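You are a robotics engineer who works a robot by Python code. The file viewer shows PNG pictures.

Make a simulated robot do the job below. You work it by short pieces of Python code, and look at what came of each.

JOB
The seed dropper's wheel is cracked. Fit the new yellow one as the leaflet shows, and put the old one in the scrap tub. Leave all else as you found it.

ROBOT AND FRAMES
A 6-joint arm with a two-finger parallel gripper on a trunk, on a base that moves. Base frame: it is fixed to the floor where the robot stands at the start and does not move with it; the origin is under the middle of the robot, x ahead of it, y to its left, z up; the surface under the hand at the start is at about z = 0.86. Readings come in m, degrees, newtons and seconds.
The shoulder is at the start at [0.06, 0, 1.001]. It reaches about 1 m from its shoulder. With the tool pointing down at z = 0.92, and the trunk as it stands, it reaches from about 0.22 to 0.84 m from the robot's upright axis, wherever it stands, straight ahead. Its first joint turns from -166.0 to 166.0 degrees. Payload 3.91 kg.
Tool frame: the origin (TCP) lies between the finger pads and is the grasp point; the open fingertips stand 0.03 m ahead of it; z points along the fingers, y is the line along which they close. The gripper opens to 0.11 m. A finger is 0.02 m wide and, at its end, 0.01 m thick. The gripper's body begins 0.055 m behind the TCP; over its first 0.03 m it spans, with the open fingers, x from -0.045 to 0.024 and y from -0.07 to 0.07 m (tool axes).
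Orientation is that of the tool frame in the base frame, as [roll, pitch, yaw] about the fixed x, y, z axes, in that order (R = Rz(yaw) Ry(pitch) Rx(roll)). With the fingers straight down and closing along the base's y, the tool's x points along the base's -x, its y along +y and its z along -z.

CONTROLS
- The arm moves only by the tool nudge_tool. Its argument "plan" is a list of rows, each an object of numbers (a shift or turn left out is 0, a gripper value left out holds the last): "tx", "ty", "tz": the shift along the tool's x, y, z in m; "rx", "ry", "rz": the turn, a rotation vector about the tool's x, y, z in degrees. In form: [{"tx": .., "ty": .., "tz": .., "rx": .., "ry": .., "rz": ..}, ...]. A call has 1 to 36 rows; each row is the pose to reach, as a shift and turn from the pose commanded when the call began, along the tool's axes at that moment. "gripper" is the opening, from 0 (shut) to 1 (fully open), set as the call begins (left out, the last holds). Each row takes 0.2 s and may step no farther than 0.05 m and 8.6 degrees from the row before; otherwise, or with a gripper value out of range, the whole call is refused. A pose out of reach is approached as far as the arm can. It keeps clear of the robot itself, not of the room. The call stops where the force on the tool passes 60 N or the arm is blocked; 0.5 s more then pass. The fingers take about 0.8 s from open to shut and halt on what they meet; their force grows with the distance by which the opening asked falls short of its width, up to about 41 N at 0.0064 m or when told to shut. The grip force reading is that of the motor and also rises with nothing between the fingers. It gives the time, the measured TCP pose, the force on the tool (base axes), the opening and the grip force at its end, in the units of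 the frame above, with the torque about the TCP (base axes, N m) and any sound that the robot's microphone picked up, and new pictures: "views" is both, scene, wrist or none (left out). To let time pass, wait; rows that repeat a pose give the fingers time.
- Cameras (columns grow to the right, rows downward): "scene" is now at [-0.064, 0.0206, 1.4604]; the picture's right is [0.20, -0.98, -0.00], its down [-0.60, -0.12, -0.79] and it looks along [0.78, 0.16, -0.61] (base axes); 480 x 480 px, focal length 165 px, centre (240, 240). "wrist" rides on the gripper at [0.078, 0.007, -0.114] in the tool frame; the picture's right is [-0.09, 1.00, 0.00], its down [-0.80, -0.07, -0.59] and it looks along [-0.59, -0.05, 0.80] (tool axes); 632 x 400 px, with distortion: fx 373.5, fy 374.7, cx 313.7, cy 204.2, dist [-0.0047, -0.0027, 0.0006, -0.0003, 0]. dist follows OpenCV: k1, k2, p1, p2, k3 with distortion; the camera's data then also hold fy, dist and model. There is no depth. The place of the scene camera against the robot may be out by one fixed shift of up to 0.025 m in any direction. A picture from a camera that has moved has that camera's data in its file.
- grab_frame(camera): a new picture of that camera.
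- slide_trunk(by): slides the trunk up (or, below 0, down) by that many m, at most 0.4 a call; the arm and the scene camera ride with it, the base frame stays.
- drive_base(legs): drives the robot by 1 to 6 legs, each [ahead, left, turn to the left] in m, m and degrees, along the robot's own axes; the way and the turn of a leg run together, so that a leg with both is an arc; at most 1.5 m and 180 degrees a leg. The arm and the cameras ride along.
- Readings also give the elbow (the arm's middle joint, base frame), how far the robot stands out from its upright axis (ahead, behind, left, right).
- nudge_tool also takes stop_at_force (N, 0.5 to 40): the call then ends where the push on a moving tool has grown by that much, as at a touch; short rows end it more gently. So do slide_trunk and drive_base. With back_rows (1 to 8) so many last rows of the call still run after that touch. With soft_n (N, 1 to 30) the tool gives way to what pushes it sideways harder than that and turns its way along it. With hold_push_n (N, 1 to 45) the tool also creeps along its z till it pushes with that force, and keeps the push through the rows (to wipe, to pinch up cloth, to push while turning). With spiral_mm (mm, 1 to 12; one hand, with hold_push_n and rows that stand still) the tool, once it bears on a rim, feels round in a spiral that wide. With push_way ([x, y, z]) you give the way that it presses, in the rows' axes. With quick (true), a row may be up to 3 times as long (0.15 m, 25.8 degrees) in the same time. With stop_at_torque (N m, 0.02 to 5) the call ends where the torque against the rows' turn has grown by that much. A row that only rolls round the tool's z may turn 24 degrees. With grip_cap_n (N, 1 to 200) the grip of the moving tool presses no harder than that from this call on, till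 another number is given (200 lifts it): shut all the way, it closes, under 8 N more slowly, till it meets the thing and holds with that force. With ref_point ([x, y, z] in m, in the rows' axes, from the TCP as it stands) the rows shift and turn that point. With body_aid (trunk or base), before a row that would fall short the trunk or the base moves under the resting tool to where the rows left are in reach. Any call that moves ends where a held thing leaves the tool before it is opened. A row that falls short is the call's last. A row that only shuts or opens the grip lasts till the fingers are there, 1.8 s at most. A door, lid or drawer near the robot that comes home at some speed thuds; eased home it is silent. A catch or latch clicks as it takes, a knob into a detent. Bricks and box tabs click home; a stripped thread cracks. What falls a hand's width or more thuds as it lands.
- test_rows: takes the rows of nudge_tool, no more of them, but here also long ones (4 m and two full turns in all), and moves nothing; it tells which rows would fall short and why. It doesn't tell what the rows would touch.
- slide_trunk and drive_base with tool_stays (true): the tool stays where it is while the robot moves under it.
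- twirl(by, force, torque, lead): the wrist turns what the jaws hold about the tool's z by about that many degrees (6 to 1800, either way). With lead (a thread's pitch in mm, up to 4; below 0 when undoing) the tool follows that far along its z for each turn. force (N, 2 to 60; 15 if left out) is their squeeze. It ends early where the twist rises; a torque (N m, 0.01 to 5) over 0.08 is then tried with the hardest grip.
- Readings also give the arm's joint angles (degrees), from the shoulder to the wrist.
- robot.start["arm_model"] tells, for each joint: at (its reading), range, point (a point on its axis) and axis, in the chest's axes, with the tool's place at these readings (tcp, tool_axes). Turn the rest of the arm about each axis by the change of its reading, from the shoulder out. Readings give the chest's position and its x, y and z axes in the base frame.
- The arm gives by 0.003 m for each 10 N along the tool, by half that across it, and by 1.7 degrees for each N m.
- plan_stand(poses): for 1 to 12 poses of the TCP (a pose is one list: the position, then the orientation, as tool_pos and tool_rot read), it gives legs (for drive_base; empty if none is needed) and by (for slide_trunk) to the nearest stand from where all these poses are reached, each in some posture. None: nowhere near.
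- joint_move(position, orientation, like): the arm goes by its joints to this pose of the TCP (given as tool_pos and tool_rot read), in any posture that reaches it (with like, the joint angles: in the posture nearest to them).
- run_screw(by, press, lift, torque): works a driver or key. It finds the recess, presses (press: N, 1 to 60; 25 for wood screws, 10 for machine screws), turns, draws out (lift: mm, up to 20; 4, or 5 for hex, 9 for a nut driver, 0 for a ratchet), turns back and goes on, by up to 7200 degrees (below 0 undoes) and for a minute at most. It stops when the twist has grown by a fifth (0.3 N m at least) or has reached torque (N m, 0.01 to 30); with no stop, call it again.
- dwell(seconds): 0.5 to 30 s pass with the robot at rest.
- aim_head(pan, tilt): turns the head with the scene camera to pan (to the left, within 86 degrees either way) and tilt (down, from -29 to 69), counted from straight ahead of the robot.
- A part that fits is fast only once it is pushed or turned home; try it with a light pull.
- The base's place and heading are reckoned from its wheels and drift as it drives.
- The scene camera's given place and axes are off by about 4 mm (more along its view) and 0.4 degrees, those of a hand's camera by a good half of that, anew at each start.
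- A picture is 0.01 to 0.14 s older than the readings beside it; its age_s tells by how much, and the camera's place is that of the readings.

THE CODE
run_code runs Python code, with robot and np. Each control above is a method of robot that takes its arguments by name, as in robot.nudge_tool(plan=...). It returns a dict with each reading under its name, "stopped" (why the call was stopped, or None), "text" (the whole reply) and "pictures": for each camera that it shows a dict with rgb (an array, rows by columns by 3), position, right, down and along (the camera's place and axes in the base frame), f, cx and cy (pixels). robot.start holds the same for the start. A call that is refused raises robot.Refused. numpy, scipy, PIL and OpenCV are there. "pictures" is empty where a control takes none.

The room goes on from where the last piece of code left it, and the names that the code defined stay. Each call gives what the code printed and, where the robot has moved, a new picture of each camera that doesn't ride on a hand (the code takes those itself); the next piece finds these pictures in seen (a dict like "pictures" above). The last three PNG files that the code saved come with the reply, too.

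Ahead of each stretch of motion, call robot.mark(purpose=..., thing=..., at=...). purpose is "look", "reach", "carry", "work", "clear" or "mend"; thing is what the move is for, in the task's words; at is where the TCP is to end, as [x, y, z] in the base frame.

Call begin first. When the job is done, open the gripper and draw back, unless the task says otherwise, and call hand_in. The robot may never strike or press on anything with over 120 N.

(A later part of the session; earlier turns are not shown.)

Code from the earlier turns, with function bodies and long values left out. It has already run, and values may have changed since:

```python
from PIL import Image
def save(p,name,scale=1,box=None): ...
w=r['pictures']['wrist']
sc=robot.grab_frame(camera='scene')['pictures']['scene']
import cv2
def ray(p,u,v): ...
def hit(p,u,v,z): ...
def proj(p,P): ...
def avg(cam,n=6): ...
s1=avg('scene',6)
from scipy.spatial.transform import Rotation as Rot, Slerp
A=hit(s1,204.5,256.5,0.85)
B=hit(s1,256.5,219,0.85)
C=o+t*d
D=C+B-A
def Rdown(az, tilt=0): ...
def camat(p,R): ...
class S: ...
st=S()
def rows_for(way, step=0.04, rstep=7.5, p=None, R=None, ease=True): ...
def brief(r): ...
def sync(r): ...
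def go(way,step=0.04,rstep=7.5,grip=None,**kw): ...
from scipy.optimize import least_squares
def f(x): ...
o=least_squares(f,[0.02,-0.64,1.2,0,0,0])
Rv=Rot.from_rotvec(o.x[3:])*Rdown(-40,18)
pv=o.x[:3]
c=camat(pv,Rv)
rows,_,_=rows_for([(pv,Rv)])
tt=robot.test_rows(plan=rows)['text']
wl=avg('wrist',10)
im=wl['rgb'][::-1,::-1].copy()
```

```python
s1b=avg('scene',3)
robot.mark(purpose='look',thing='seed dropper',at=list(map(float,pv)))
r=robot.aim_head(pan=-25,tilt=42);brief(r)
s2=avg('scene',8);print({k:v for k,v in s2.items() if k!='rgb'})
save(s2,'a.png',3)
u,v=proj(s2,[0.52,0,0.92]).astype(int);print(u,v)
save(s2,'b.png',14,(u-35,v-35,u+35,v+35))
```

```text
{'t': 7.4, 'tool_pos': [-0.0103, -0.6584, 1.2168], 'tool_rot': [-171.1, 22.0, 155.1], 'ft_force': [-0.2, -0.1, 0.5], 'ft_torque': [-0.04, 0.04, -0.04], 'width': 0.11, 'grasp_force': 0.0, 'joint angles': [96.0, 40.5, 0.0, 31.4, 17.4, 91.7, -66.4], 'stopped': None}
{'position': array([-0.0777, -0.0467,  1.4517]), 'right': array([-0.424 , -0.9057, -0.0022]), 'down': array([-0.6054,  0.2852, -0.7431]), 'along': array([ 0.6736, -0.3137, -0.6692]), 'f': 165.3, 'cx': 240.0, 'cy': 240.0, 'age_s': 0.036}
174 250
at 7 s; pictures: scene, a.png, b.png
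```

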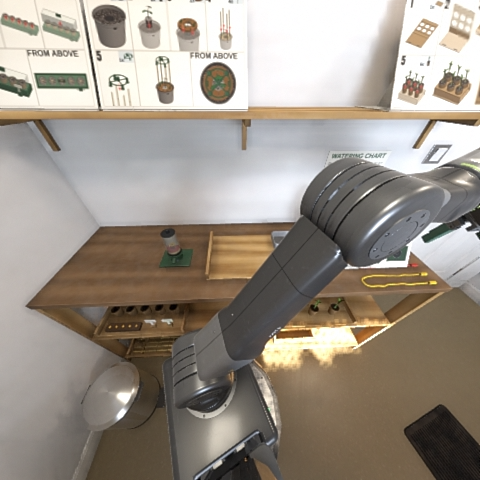

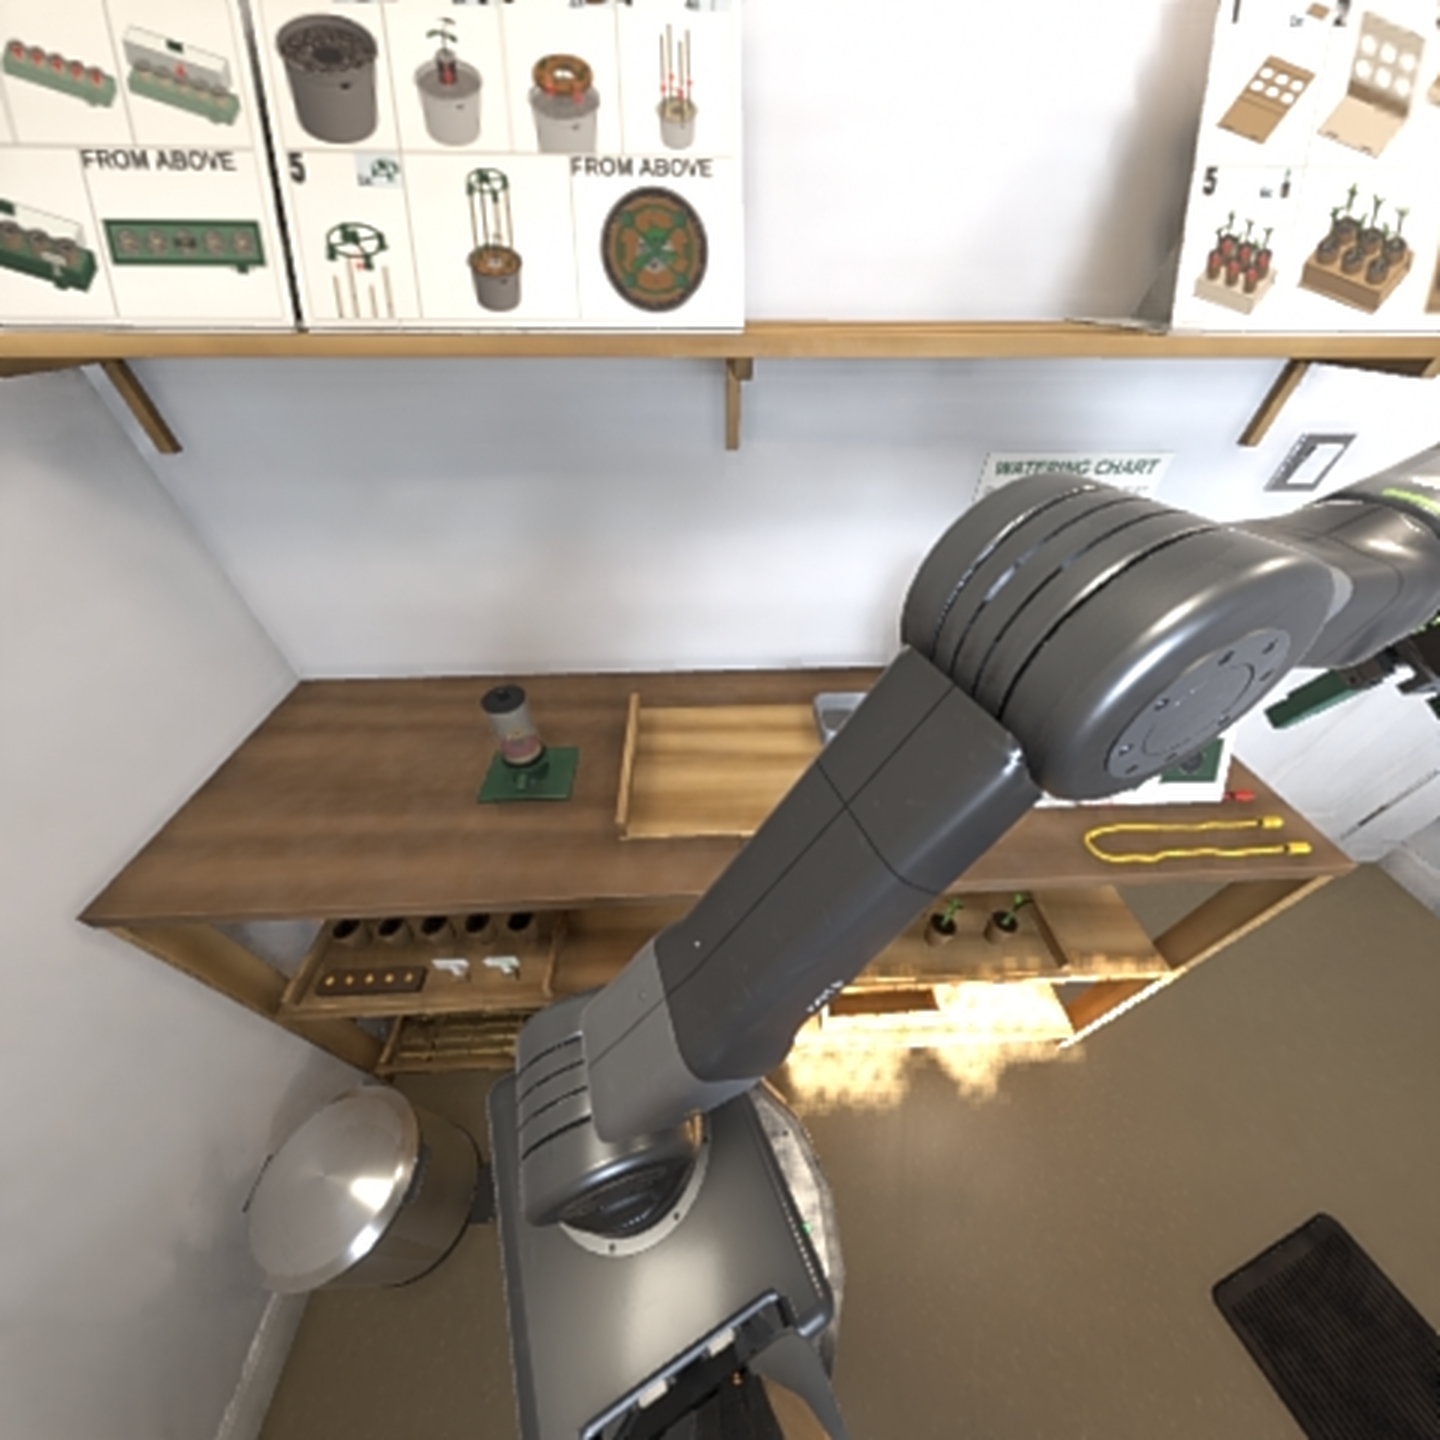

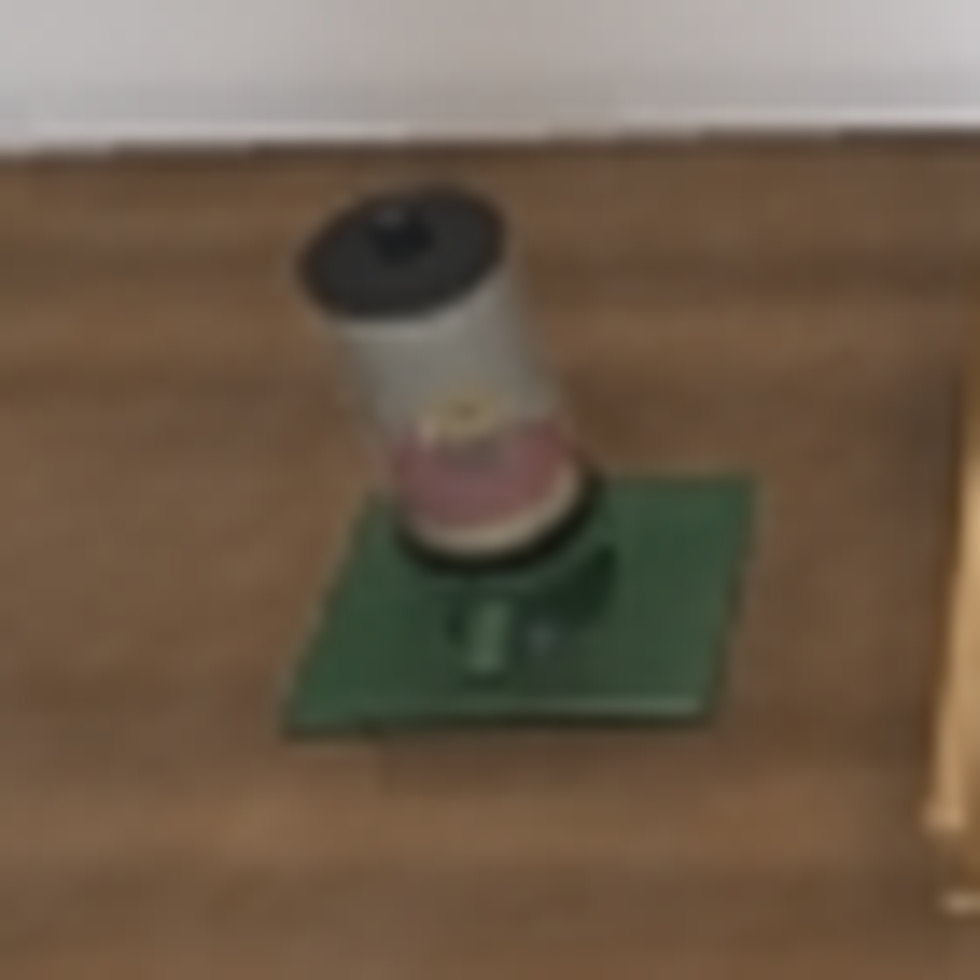

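```python
def tri(*obs):
    M=np.zeros((3,3));b=np.zeros(3)
    for p,u,v in obs:
        d=ray(p,u,v);P=np.eye(3)-np.outer(d,d);M+=P;b+=P@p['position']
    X=np.linalg.solve(M,b)
    return X,[ (proj(p,X)-[u,v]).round(1) for p,u,v in obs]
cs=[hit(s2,139+x/14-.5,215+y/14-.5,0.865) for x,y in[(283,722),(712,705),(760,477),(365,495)]]
print(np.array(cs),np.mean(cs,0),np.linalg.norm(cs[0]-cs[1]),np.linalg.norm(cs[2]-cs[1]),np.degrees(np.arctan2(*(cs[0]-cs[1])[1::-1]))-90)
for z in(1.0,1.02,1.04):print(hit(s2,139+402/14-.5,215+252/14-.5,z),np.linalg.norm(hit(s2,139+298/14,215+262/14,z)-hit(s2,139+506/14,215+242/14,z)))
for uv in[(100,227),(290,222),(27,306),(450,288),(207,279),(211,232)]:print(uv,hit(s2,*uv,0.855))
print(tri((sc,270,131.5),(s2,100,110)))
print(tri((s1,172,104.5),(s2,391,110.5)))
```

```text
[[ 0.51    0.0853  0.865 ]
 [ 0.458  -0.0417  0.865 ]
 [ 0.5556 -0.0801  0.865 ]
 [ 0.6065  0.0493  0.865 ]] [0.5325 0.0032 0.865 ] 0.13718331087240662 0.10489831727371679 -22.253785519747495
[0.5543 0.0047 1.    ] 0.06145983608451339
[0.5263 0.0024 1.02  ] 0.05873856815958473
[0.4983 0.0001 1.04  ] 0.05601730023465613
(100, 227) [0.981  0.3756 0.855 ]
(290, 222) [ 0.5416 -0.6736  0.855 ]
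(27, 306) [0.5284 0.5526 0.855 ]
(450, 288) [-0.1052 -0.9752  0.855 ]
(207, 279) [ 0.3573 -0.0931  0.855 ]
(211, 232) [ 0.6552 -0.2057  0.855 ]
(array([0.5929, 0.0553, 1.414 ]), [array([ 0.1, -0.3]), array([0.1, 0.4])])
(array([ 0.2556, -0.6456,  1.417 ]), [array([0.2, 1.9]), array([ 1.2, -2.1])])
at 7 s; pictures: none, as the robot has not moved
```

```python
AZ=-22.3;Rw=Rdown(AZ)
N=np.array([np.cos(np.radians(AZ)),np.sin(np.radians(AZ)),0]);L=np.array([-N[1],N[0],0]);Z=np.array([0,0,1.])
DR=np.array([0.5325,0.003,0])
sync(r)
tgt=DR-0.085*N-0.02*L+1.08*Z
rows,_,_=rows_for([(tgt,Rw)]);tt=robot.test_rows(plan=rows)['text'];print(tt,tgt)
if 'every row' in tt:
    robot.mark(purpose='reach',thing="seed dropper's hopper",at=[0.5325,0.003,1.0])
    r=go([(tgt,Rw)]);sync(r)
    w1=avg('wrist',5);save(w1,'a.png',2.4)
```

```text
every row is in reach [0.4463 0.0167 1.08  ]
{'t': 12.6, 'tool_pos': [0.4507, 0.0154, 1.0812], 'tool_rot': [180.0, -0.1, 157.8], 'ft_force': [0.1, 0.0, -0.1], 'ft_torque': [-0.03, -0.02, -0.03], 'width': 0.11, 'grasp_force': 0.0, 'joint angles': [-11.8, 13.7, 0.0, 91.8, 0.1, 74.5, 34.0], 'stopped': None}
  > joints allow a turn about the tool's z of: [130.0, -200.0]
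at 13 s; pictures: scene, a.png
```

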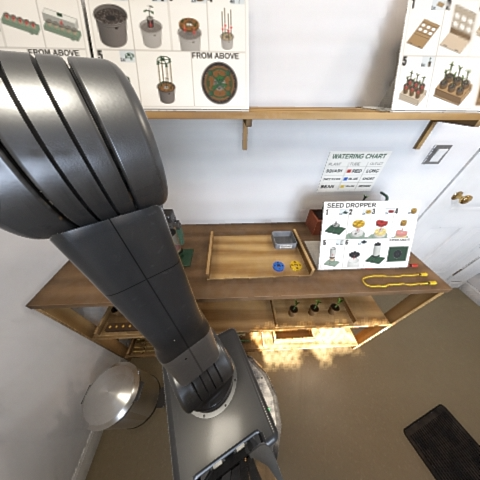

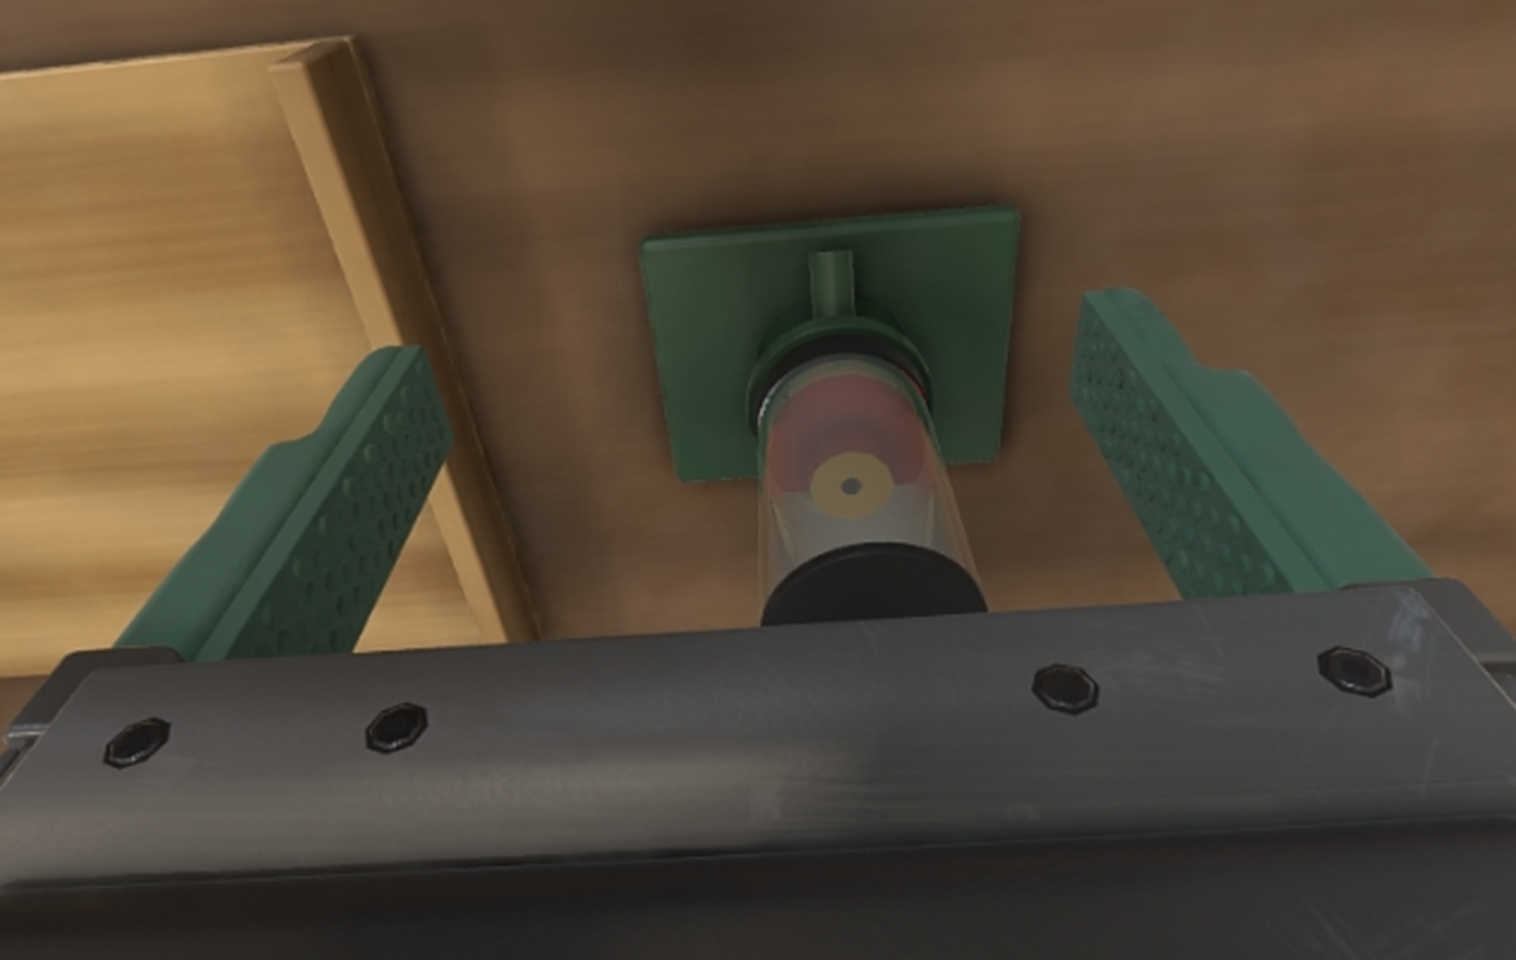

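```python
s3=avg('scene',6)
def crop(p,name,cx,cy,hw,hh,sc,gamma=1.0,marks=None,grid=10):
    x0,y0=int(round(cx-hw)),int(round(cy-hh))
    im=Image.fromarray((255*(p['rgb']/255.)**gamma).astype(np.uint8)).crop((x0,y0,x0+2*hw,y0+2*hh)).resize((2*hw*sc,2*hh*sc),Image.BICUBIC)
    a=np.array(im)
    if grid:
        for x in range((x0//grid+1)*grid,x0+2*hw,grid):
            X=int((x-x0+.5)*sc);cv2.line(a,(X,0),(X,8),(255,255,0),1);cv2.putText(a,str(x),(X-14,22),0,0.42,(255,255,0),1)
        for y in range((y0//grid+1)*grid,y0+2*hh,grid):
            Y=int((y-y0+.5)*sc);cv2.line(a,(0,Y),(8,Y),(255,255,0),1);cv2.putText(a,str(y),(10,Y+4),0,0.42,(255,255,0),1)
    for m in (marks or []):
        for q in np.atleast_2d(m):
            cv2.circle(a,(int((q[0]-x0+.5)*sc),int((q[1]-y0+.5)*sc)),1,(0,255,255),-1)
    Image.fromarray(a).save(name)
    print(name,'origin',x0,y0,'scale',sc)
    return lambda X,Y:(x0+X/sc-.5,y0+Y/sc-.5)
f1=crop(w1,'a.png',348,175,95,95,6,0.7)
for z in(0.855,0.865,0.875):
    cs=[hit(w1,x/2.4-.5,y/2.4-.5,z) for x,y in[(642,251),(1020,219),(999,463),(678,481)]]
    print(np.mean(cs,0),np.linalg.norm(cs[0]-cs[1]),np.linalg.norm(cs[2]-cs[1]),np.degrees(np.arctan2(*(cs[1]-cs[0])[1::-1]))-90,np.degrees(np.arctan2(*(cs[2]-cs[3])[1::-1]))-90)
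for z in(0.94,0.95,0.96):print(hit(w1,851/2.4-.5,486/2.4-.5,z))
print(tri((w1,351/2.4,38/2.4),(w,1262/2,50/2)))
```

```text
a.png origin 253 80 scale 6
[ 0.5623 -0.0025  0.855 ] 0.14704187549959397 0.11429128344298 -22.280350414628003 -23.368398092025885
[ 0.557  -0.0009  0.865 ] 0.14270819216627262 0.11092284007596026 -22.280350414628003 -23.36839809202594
[0.5518 0.0007 0.875 ] 0.13837450883295122 0.10755439670894053 -22.280350414627975 -23.368398092025885
[ 0.5643 -0.0034  0.94  ]
[ 0.5572 -0.0013  0.95  ]
[0.5501 0.0009 0.96  ]
(array([ 0.3733, -0.0853,  0.8837]), [array([0.2, 0.6]), array([ 0.3, -0.6])])
at 13 s; pictures: a.png
```

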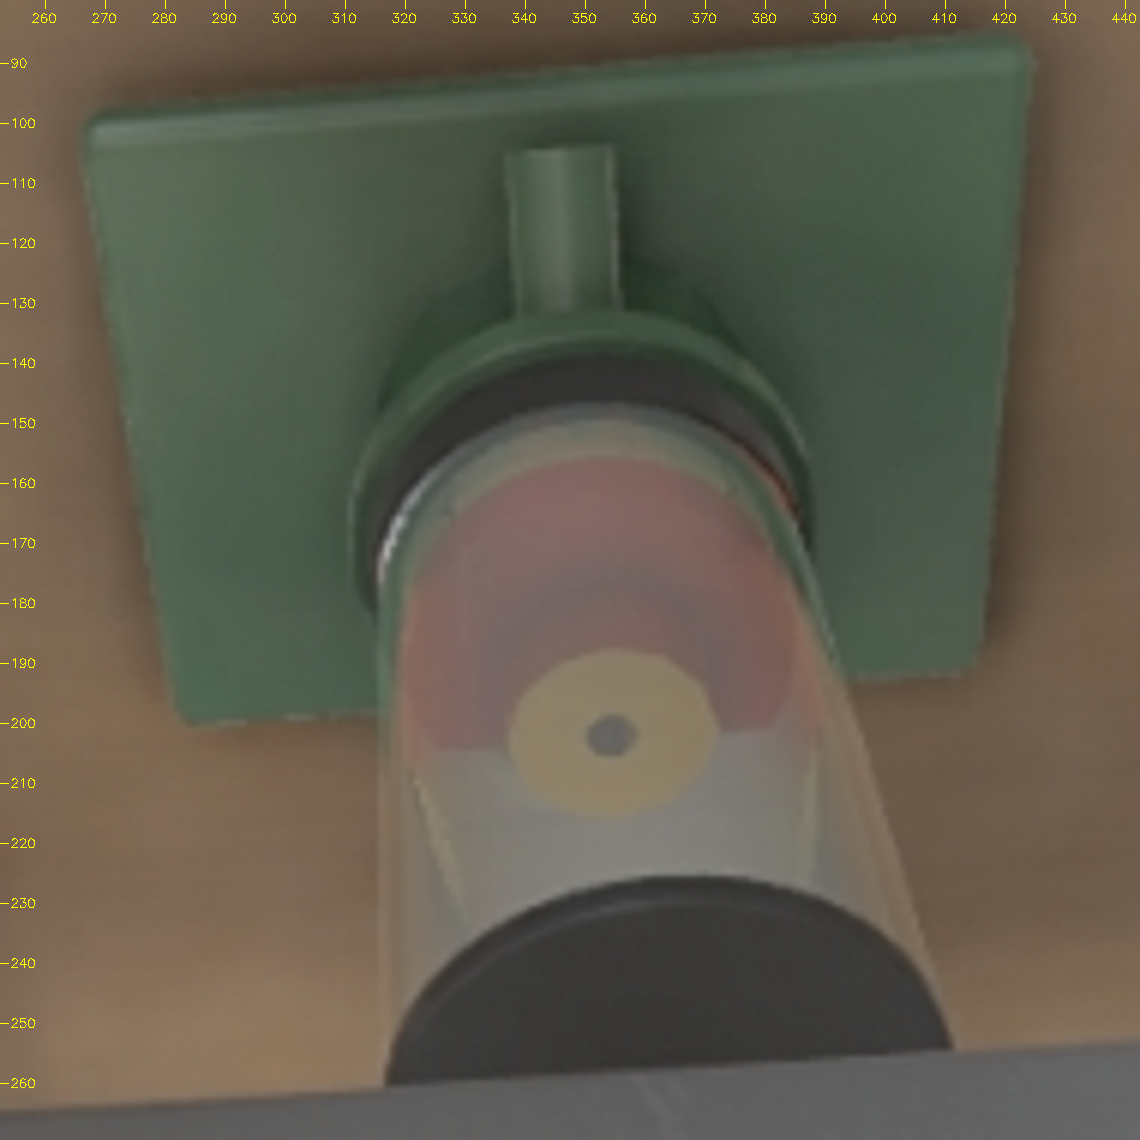

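```python
for z in(1.0,1.01,1.02,1.03):print(hit(w1,366,229,z)+0.028*N)
DR=np.array([0.555,0.0,0])
robot.mark(purpose='reach',thing="seed dropper's hopper",at=[0.555,0.0,1.0])
r=go([(DR+1.05*Z,Rw)],step=0.03,grip=0.85);sync(r)
w2=avg('wrist',5);save(w2,'a.png',2.4)
f2=crop(w2,'b.png',316,130,100,125,5,0.7)
```

```text
[ 0.5721 -0.003   1.    ]
[ 0.5637 -0.0008  1.01  ]
[0.5554 0.0014 1.02  ]
[0.547  0.0037 1.03  ]
{'t': 14.6, 'tool_pos': [0.5546, -0.0005, 1.0491], 'tool_rot': [-180.0, 0.1, 157.3], 'ft_force': [-0.3, 0.2, 0.3], 'ft_torque': [-0.04, 0.02, 0.0], 'width': 0.094, 'grasp_force': 0.1, 'joint angles': [-7.6, 27.9, 0.0, 78.5, -0.1, 73.5, 30.3], 'stopped': None}
  > joints allow a turn about the tool's z of: [140.0, -200.0]
b.png origin 216 5 scale 5
at 15 s; pictures: scene, a.png, b.png
```

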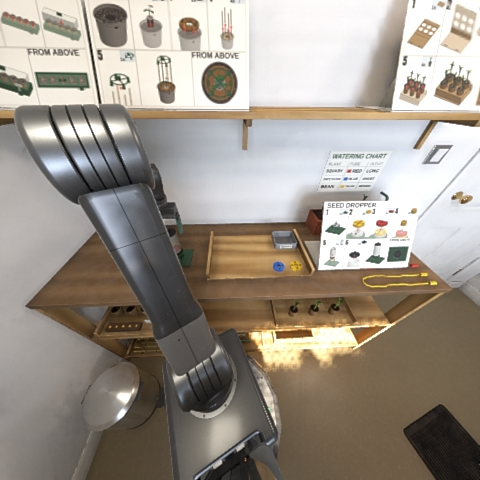

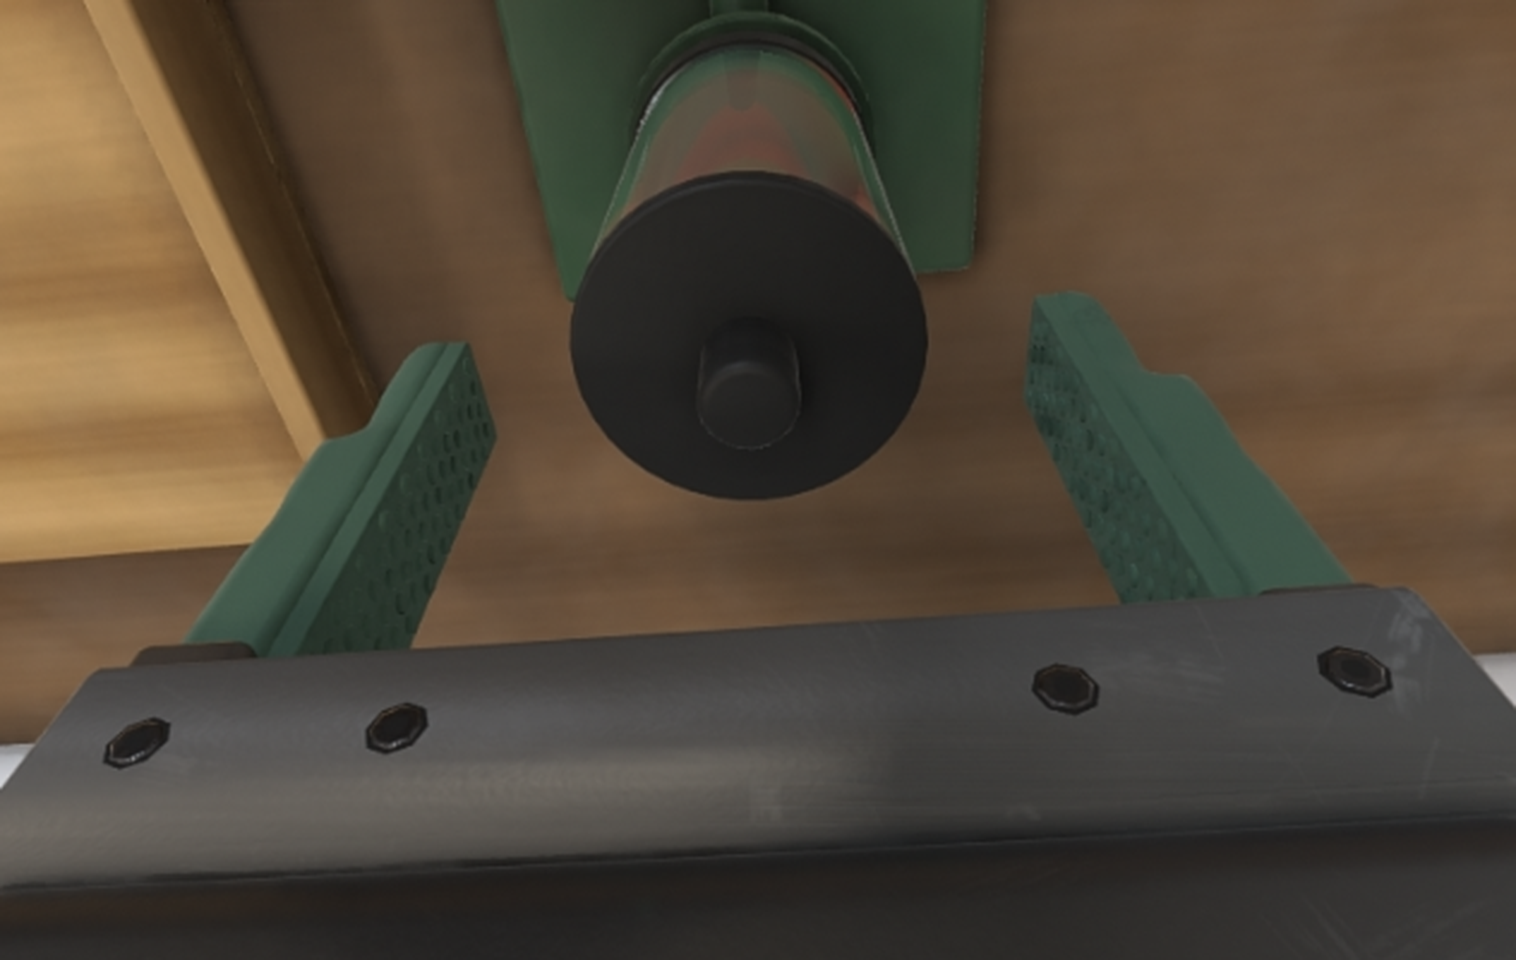

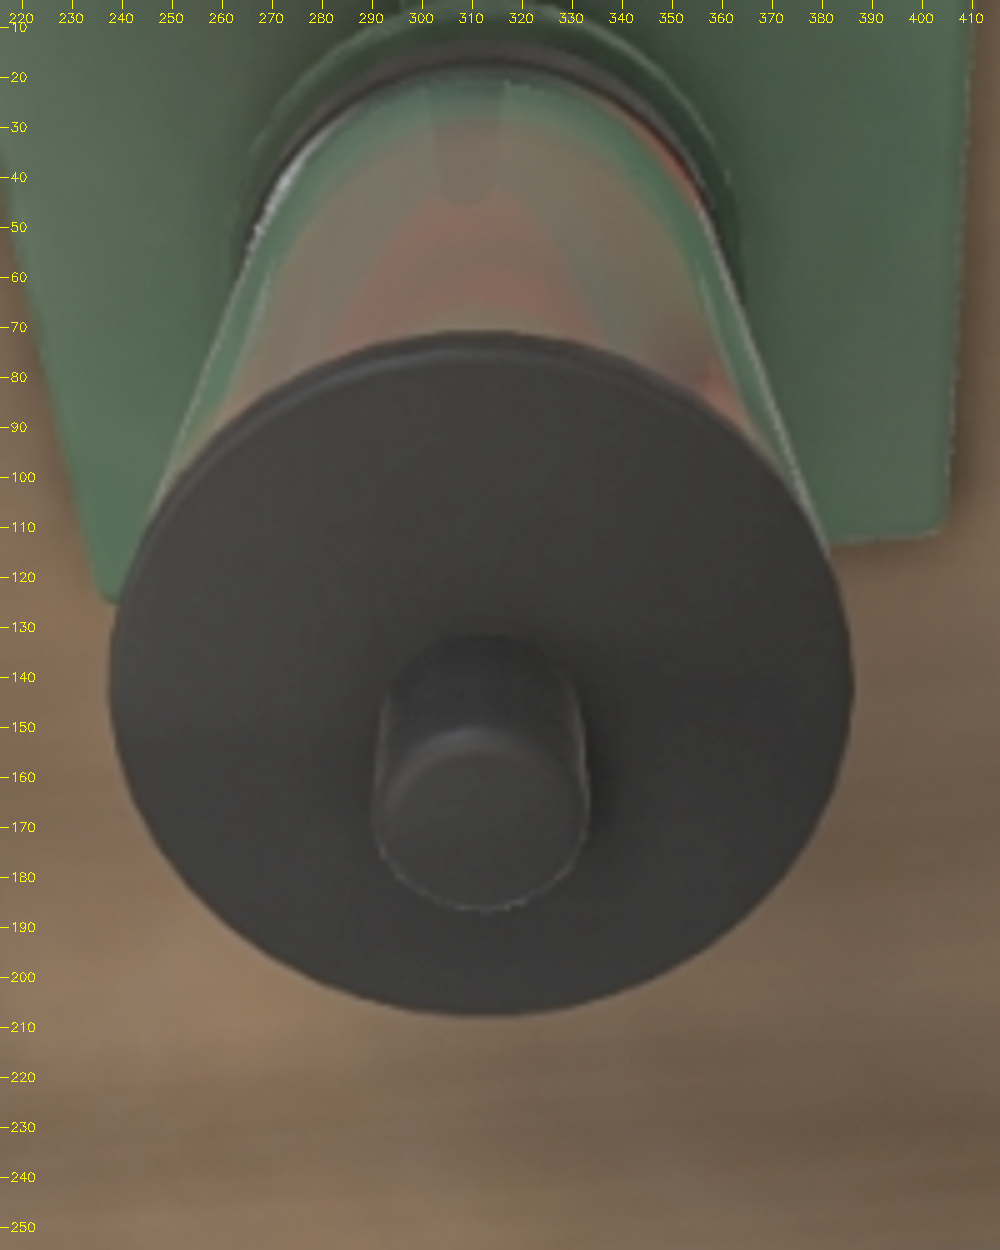

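```python
from scipy.ndimage import map_coordinates, gaussian_filter
def circ(c,r,ang): 
    a=np.radians(ang);return np.array(c)[None]+r*(np.cos(a)[:,None]*N+np.sin(a)[:,None]*L)
def edges(p,c,r,ang,win=4,minmag=3):
    img=gaussian_filter(p['rgb'].astype(float),(0.6,0.6,0));out=[]
    for a in ang:
        q=proj(p,circ(c,r,np.array([a]))[0]);t=proj(p,circ(c,r,np.array([a+1]))[0])-q
        n=np.array([t[1],-t[0]]);n/=np.linalg.norm(n)
        s=np.arange(-win,win+.01,.1);P=q[None]+s[:,None]*n
        if P[:,1].min()<1 or P[:,0].min()<1 or P[:,0].max()>630: continue
        v=np.stack([map_coordinates(img[...,k],[P[:,1],P[:,0]],order=3) for k in range(3)],1)
        g=np.linalg.norm(np.gradient(v,s,axis=0),axis=1);i=g.argmax()
        if g[i]>minmag and 0<i<len(s)-1: out.append(P[i])
    return np.array(out)
def fitc(obs,c,r,fixz=False,fixr=False):
    def f(x):
        z=c[2] if fixz else x[2];rr=r if fixr else x[3];res=[]
        for p,P in obs:
            res+= [ (np.linalg.norm(hit(p,u,v,z)[:2]-x[:2])-rr)*1000 for u,v in P]
        return res
    o=least_squares(f,[*c,r],loss='soft_l1',f_scale=0.2,x_scale=0.001)
    return o.x[:3],o.x[3],np.median(np.abs(o.fun))
c=[0.555,0.0,1.02];rr=0.03
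P2=np.array([f2(*q) for q in[(108,670),(853,690),(485,1018),(485,352),(200,905),(770,915)]])
print(fitc([(w2,P2),(w1,[f1(680,898),f1(390,1080),f1(950,1045)])],c,rr))
c,rr,_=fitc([(w2,P2),(w1,[f1(680,898),f1(390,1080),f1(950,1045)])],c,rr)
E2=edges(w2,c,rr,np.arange(-100,101,5.));print(fitc([(w2,E2)],c,rr,fixz=True))
print(tri((w1,*f1(178,727)),(w2,*f2(100,606))),tri((w1,*f1(980,671)),(w2,*f2(946,533))))
for z in (1.03,1.035,1.04):print('knob',hit(w2,*f2(482,825),z))
print('sides');
for p,q in[(w2,f2(205,390)),(w2,f2(768,390)),(w1,f1(378,800)),(w1,f1(885,800))]:
    d=ray(p,*q);d=d[:2]/np.linalg.norm(d[:2]);e=c[:2]-p['position'][:2];print(d[0]*e[1]-d[1]*e[0])
for z in(0.895,0.9,0.905,0.91):print(z,(hit(w1,*f1(600,352),z)-c)@N)
```

```text
(array([0.5494, 0.0015, 1.0287]), np.float64(0.029782945762397817), np.float64(0.04323425238551143))
(array([0.549 , 0.0018, 1.0287]), np.float64(0.02977214111314335), np.float64(0.03887337910223748))
(array([ 0.572 , -0.0825,  0.8784]), [array([ 0.2, -0.1]), array([-0.2,  0.1])]) (array([0.6242, 0.045 , 0.879 ]), [array([-0.1,  0. ]), array([ 0.1, -0.1])])
knob [ 0.557  -0.0023  1.03  ]
knob [ 0.5543 -0.0009  1.035 ]
knob [0.5516 0.0006 1.04  ]
sides
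0.029287602169191577
-0.029915072090618833
0.030293523644958735
-0.03041057552971729
0.895 -0.020784506614937415
0.9 -0.02331258769426825
0.905 -0.025840668773598974
0.91 -0.028368749852929805
at 15 s; pictures: none, as the robot has not moved
```

```python
ct=camat([0,0,0],Rot.identity())
Rm=Rot.from_euler('xyz',r['tool_rot'],degrees=True)
print({k:Rm.inv().apply(w2[k]) for k in('right','down','along')},Rm.inv().apply(w2['position']-r['tool_pos']))
for wd in(0.11,0.0935):
    print([proj(ct,[sx*0.01,sy*wd/2,0.03]).round(1) for sy in(-1,1) for sx in(1,-1)])
fa=crop(w2,'a.png',195,165,35,35,12,0.7,grid=5);fb=crop(w2,'b.png',438,145,35,35,12,0.7,grid=5)
```

```text
{'right': array([-0.0879,  0.9962,  0.0023]), 'down': array([-0.8009, -0.0693, -0.5948]), 'along': array([-0.5923, -0.0541,  0.8039])} [ 0.0771  0.0073 -0.1136]
[array([180.1, 139. ]), array([193.3, 178.9]), array([444.5, 117.5]), array([439.1, 160.3])]
[array([199.3, 137.4]), array([211.2, 177.6]), array([424.1, 119.1]), array([420.1, 161.7])]
a.png origin 160 130 scale 12
b.png origin 403 110 scale 12
at 15 s; pictures: a.png, b.png
```

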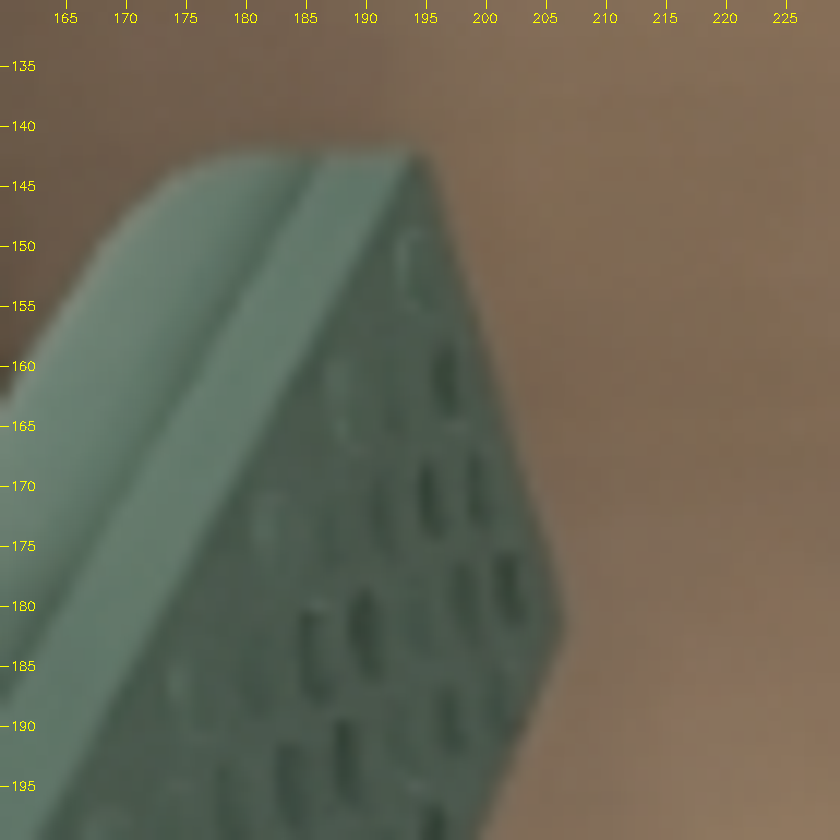

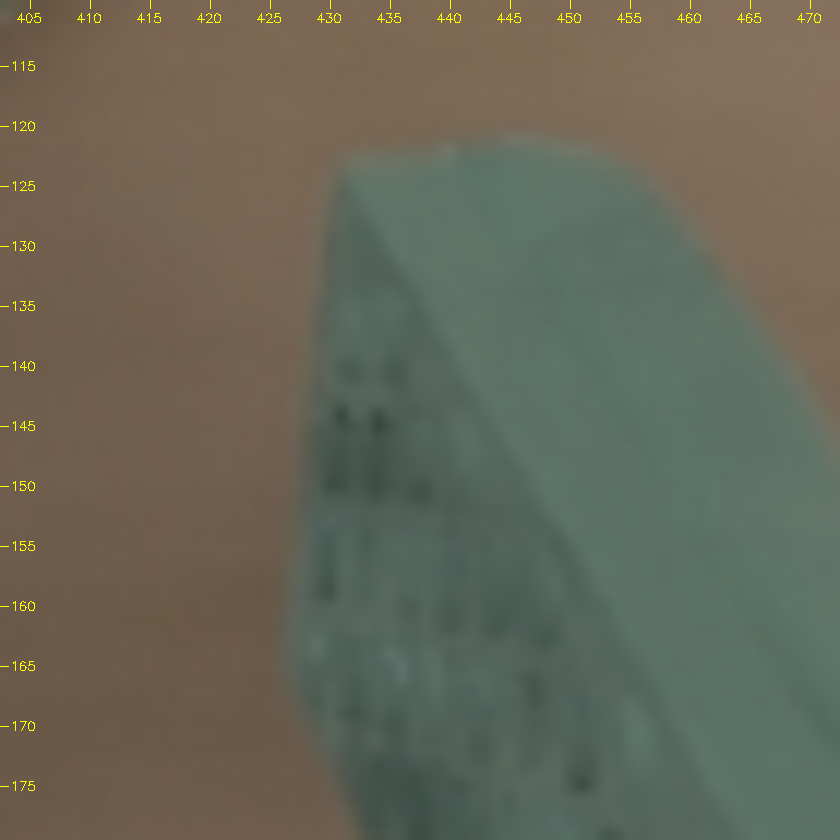

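```python
DR=np.array([0.549,0.0016,0])
robot.mark(purpose='reach',thing="seed dropper's hopper",at=[0.549,0.0016,1.01])
r=go([(DR+1.01*Z,Rw)],step=0.015,grip=0.7)
w3=avg('wrist',3);r3=r
r=go([(DR+1.01*Z,Rw)],grip=0,grip_cap_n=25)
w4=avg('wrist',3);r4=r;save(w3,'a.png',2);save(w4,'b.png',2)
```

```text
{'t': 15.6, 'tool_pos': [0.5501, 0.0031, 1.0108], 'tool_rot': [-179.8, 0.0, 157.8], 'ft_force': [-0.1, 0.8, -1.0], 'ft_torque': [-0.01, 0.0, -0.01], 'width': 0.0769, 'grasp_force': 0.0, 'joint angles': [-8.1, 29.7, 0.0, 82.6, -0.2, 67.7, 30.3], 'stopped': None}
  > joints allow a turn about the tool's z of: [140.0, -200.0]
{'t': 16.7, 'tool_pos': [0.5497, 0.0029, 1.0105], 'tool_rot': [179.9, -0.2, 157.9], 'ft_force': [0.2, 0.7, 0.1], 'ft_torque': [0.0, 0.01, 0.04], 'width': 0.0593, 'grasp_force': 23.5, 'joint angles': [-7.9, 29.7, 0.0, 82.6, 0.2, 67.7, 30.0], 'stopped': None}
  > mean force: [0.24, 0.11, -0.25]
  > joints allow a turn about the tool's z of: [140.0, -200.0]
  > heard: pop
at 17 s; pictures: scene, a.png, b.png
```

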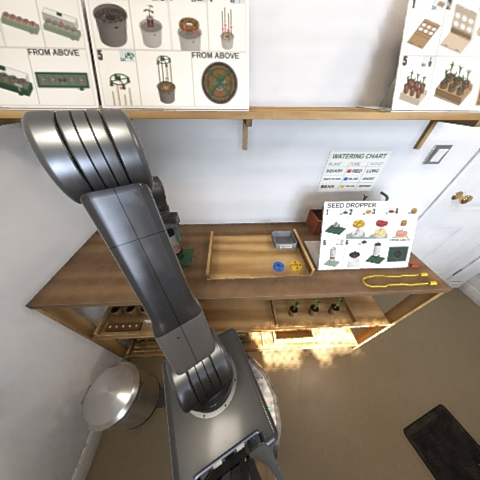

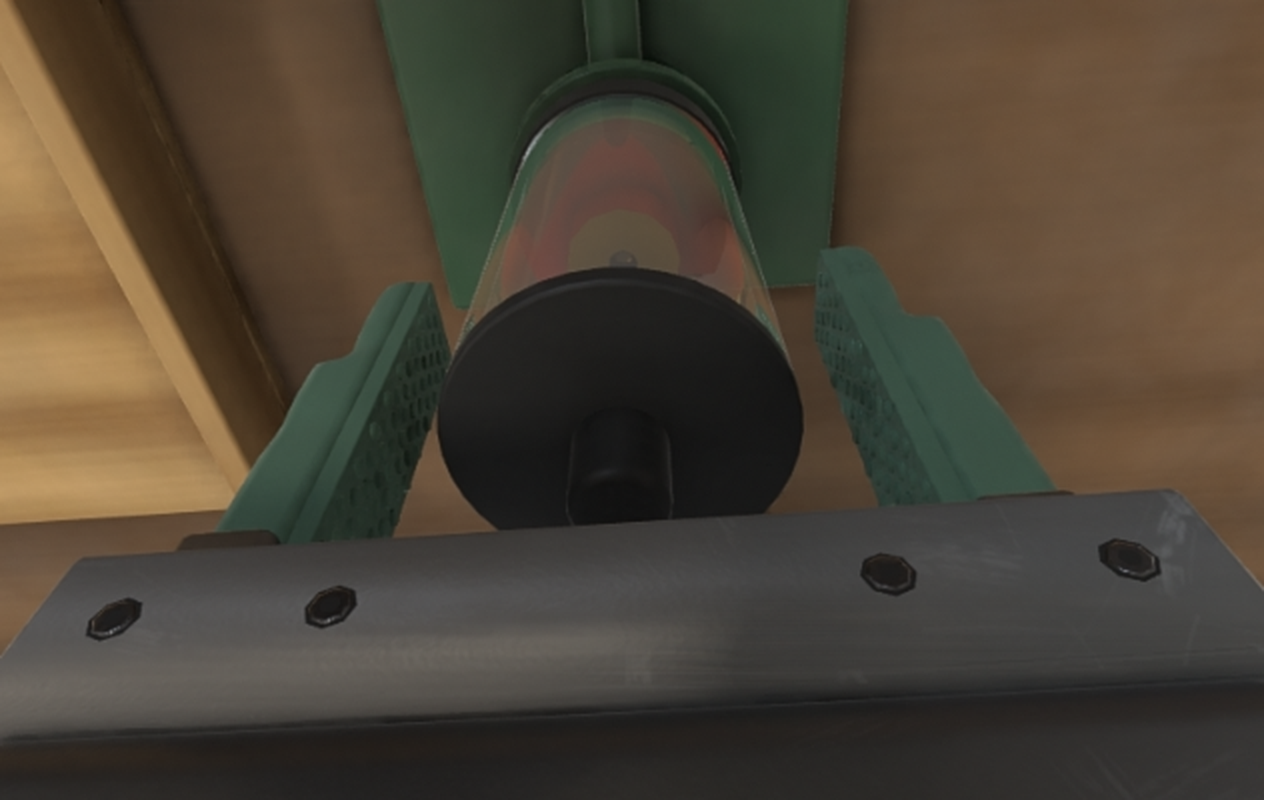

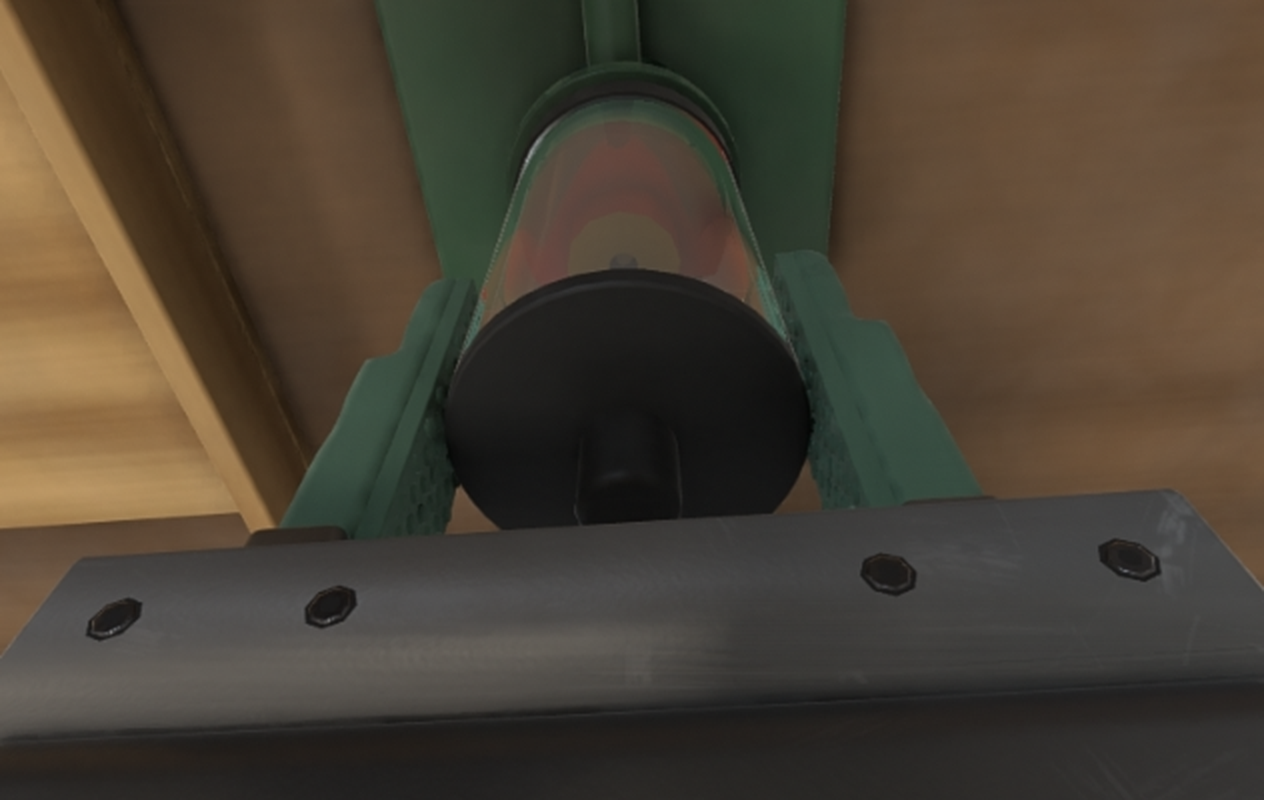

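```python
def mp(r): return np.array(r['tool_pos'])
def mR(r): return Rot.from_euler('xyz',r['tool_rot'],degrees=True)
def blend(r,a=0.6,b=0.35):
    st.p=st.p+a*(mp(r)-st.p);st.R=Rot.from_rotvec(b*(mR(r)*st.R.inv()).as_rotvec())*st.R
blend(r,0.9,0.5)
HOP=st.p.copy();HOPR=st.R;print(HOP)
robot.mark(purpose='work',thing="seed dropper's hopper",at=list(map(float,HOP+0.068*Z)))
r=go([(HOP+0.014*Z,None)],step=0.004,stop_at_force=14)
w5=avg('wrist',3);save(w5,'a.png',2)
```

```text
[0.5496 0.0028 1.0105]
{'t': 17.9, 'tool_pos': [0.5493, 0.0012, 1.0232], 'tool_rot': [179.9, -0.2, 157.9], 'ft_force': [-0.9, 0.7, -0.5], 'ft_torque': [-0.01, 0.0, 0.01], 'width': 0.0593, 'grasp_force': 23.3, 'joint angles': [-7.8, 28.9, 0.0, 81.4, 0.2, 69.7, 29.9], 'stopped': None}
  > joints allow a turn about the tool's z of: [140.0, -200.0]
at 18 s; pictures: scene, a.png
```

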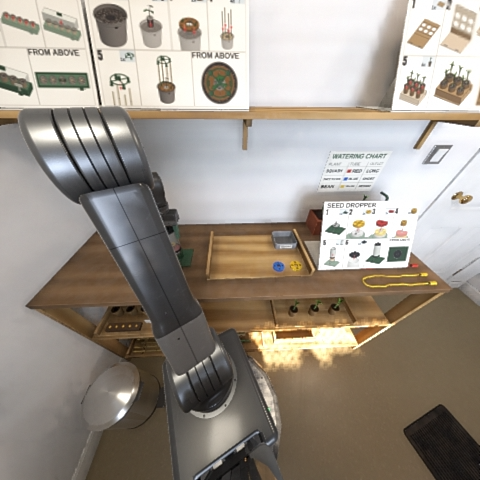

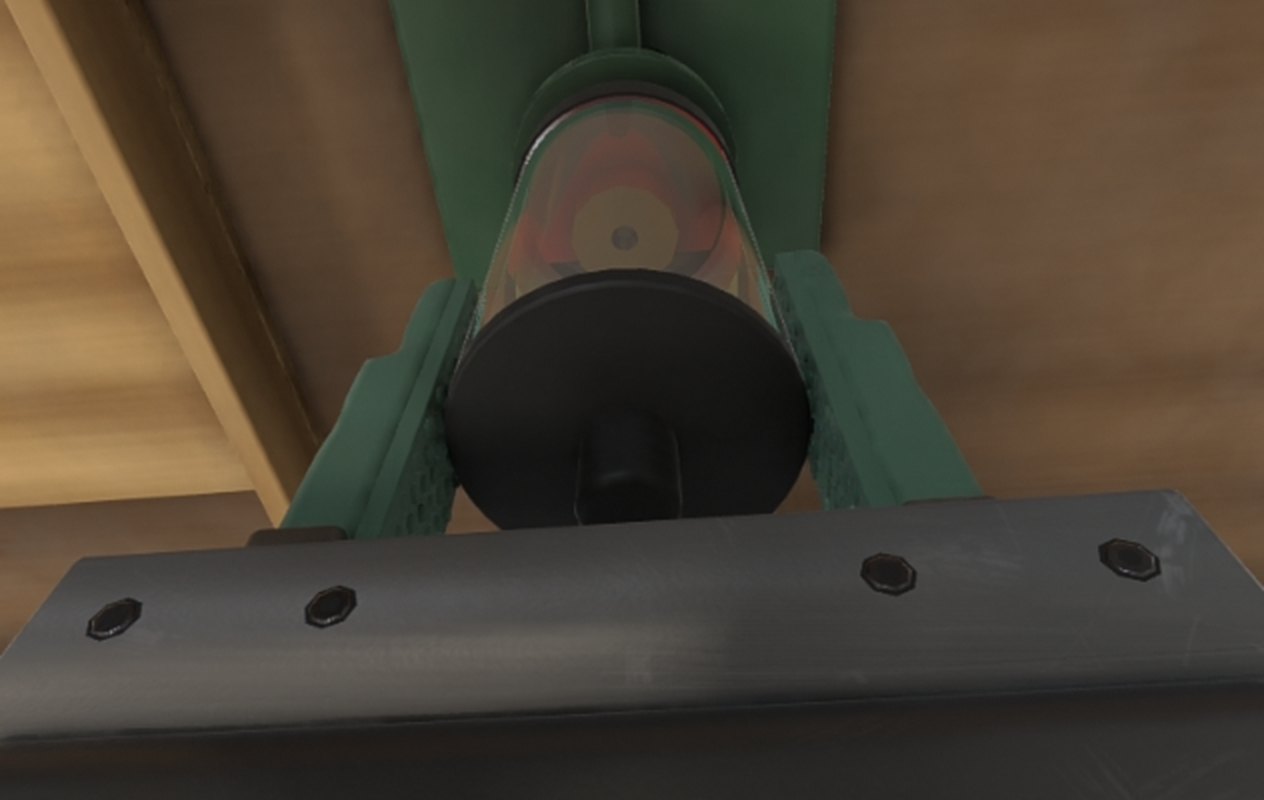

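```python
HP=DR+0.19*L-0.04*N
robot.mark(purpose='carry',thing="seed dropper's hopper",at=list(map(float,HP+0.957*Z)))
r=go([(HOP+0.068*Z,None,0.018),(HOP+0.072*Z+0.02*L-0.004*N,None,0.022),(HOP+0.066*Z+0.11*L-0.025*N,None,0.035),(HP-0.02*L+1.04*Z,None,0.035),(HP+1.005*Z,None,0.03),(HP+0.975*Z,None,0.015)])
r=go([(HP+0.94*Z,None)],step=0.003,stop_at_force=3)
w6=avg('wrist',3);save(w6,'a.png',2)
```

```text
{'t': 21.2, 'tool_pos': [0.5831, 0.1943, 0.9742], 'tool_rot': [179.9, -0.2, 157.8], 'ft_force': [-0.8, 0.3, -1.1], 'ft_torque': [-0.01, -0.03, -0.01], 'width': 0.0593, 'grasp_force': 23.4, 'joint angles': [-26.9, 40.0, 0.0, 72.2, 0.2, 67.8, 49.0], 'stopped': None}
  > joints allow a turn about the tool's z of: [120.0, -220.0]
{'t': 23.0, 'tool_pos': [0.5827, 0.1936, 0.9609], 'tool_rot': [179.9, -0.2, 157.9], 'ft_force': [-0.2, 0.5, 1.5], 'ft_torque': [0.02, 0.03, -0.01], 'width': 0.0593, 'grasp_force': 22.5, 'joint angles': [-26.9, 41.0, 0.0, 73.0, 0.3, 66.0, 48.9], 'stopped': "stopped in row 7: the force on the tool changed by as much as was asked; the commanded pose now lies on the row's line, as far along as the tool got"}
  > joints allow a turn about the tool's z of: [120.0, -220.0]
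  > stopped in row 7: the force on the tool changed by as much as was asked; the commanded pose now lies on the row's line, as far along as the tool got
at 23 s; pictures: scene, a.png
```

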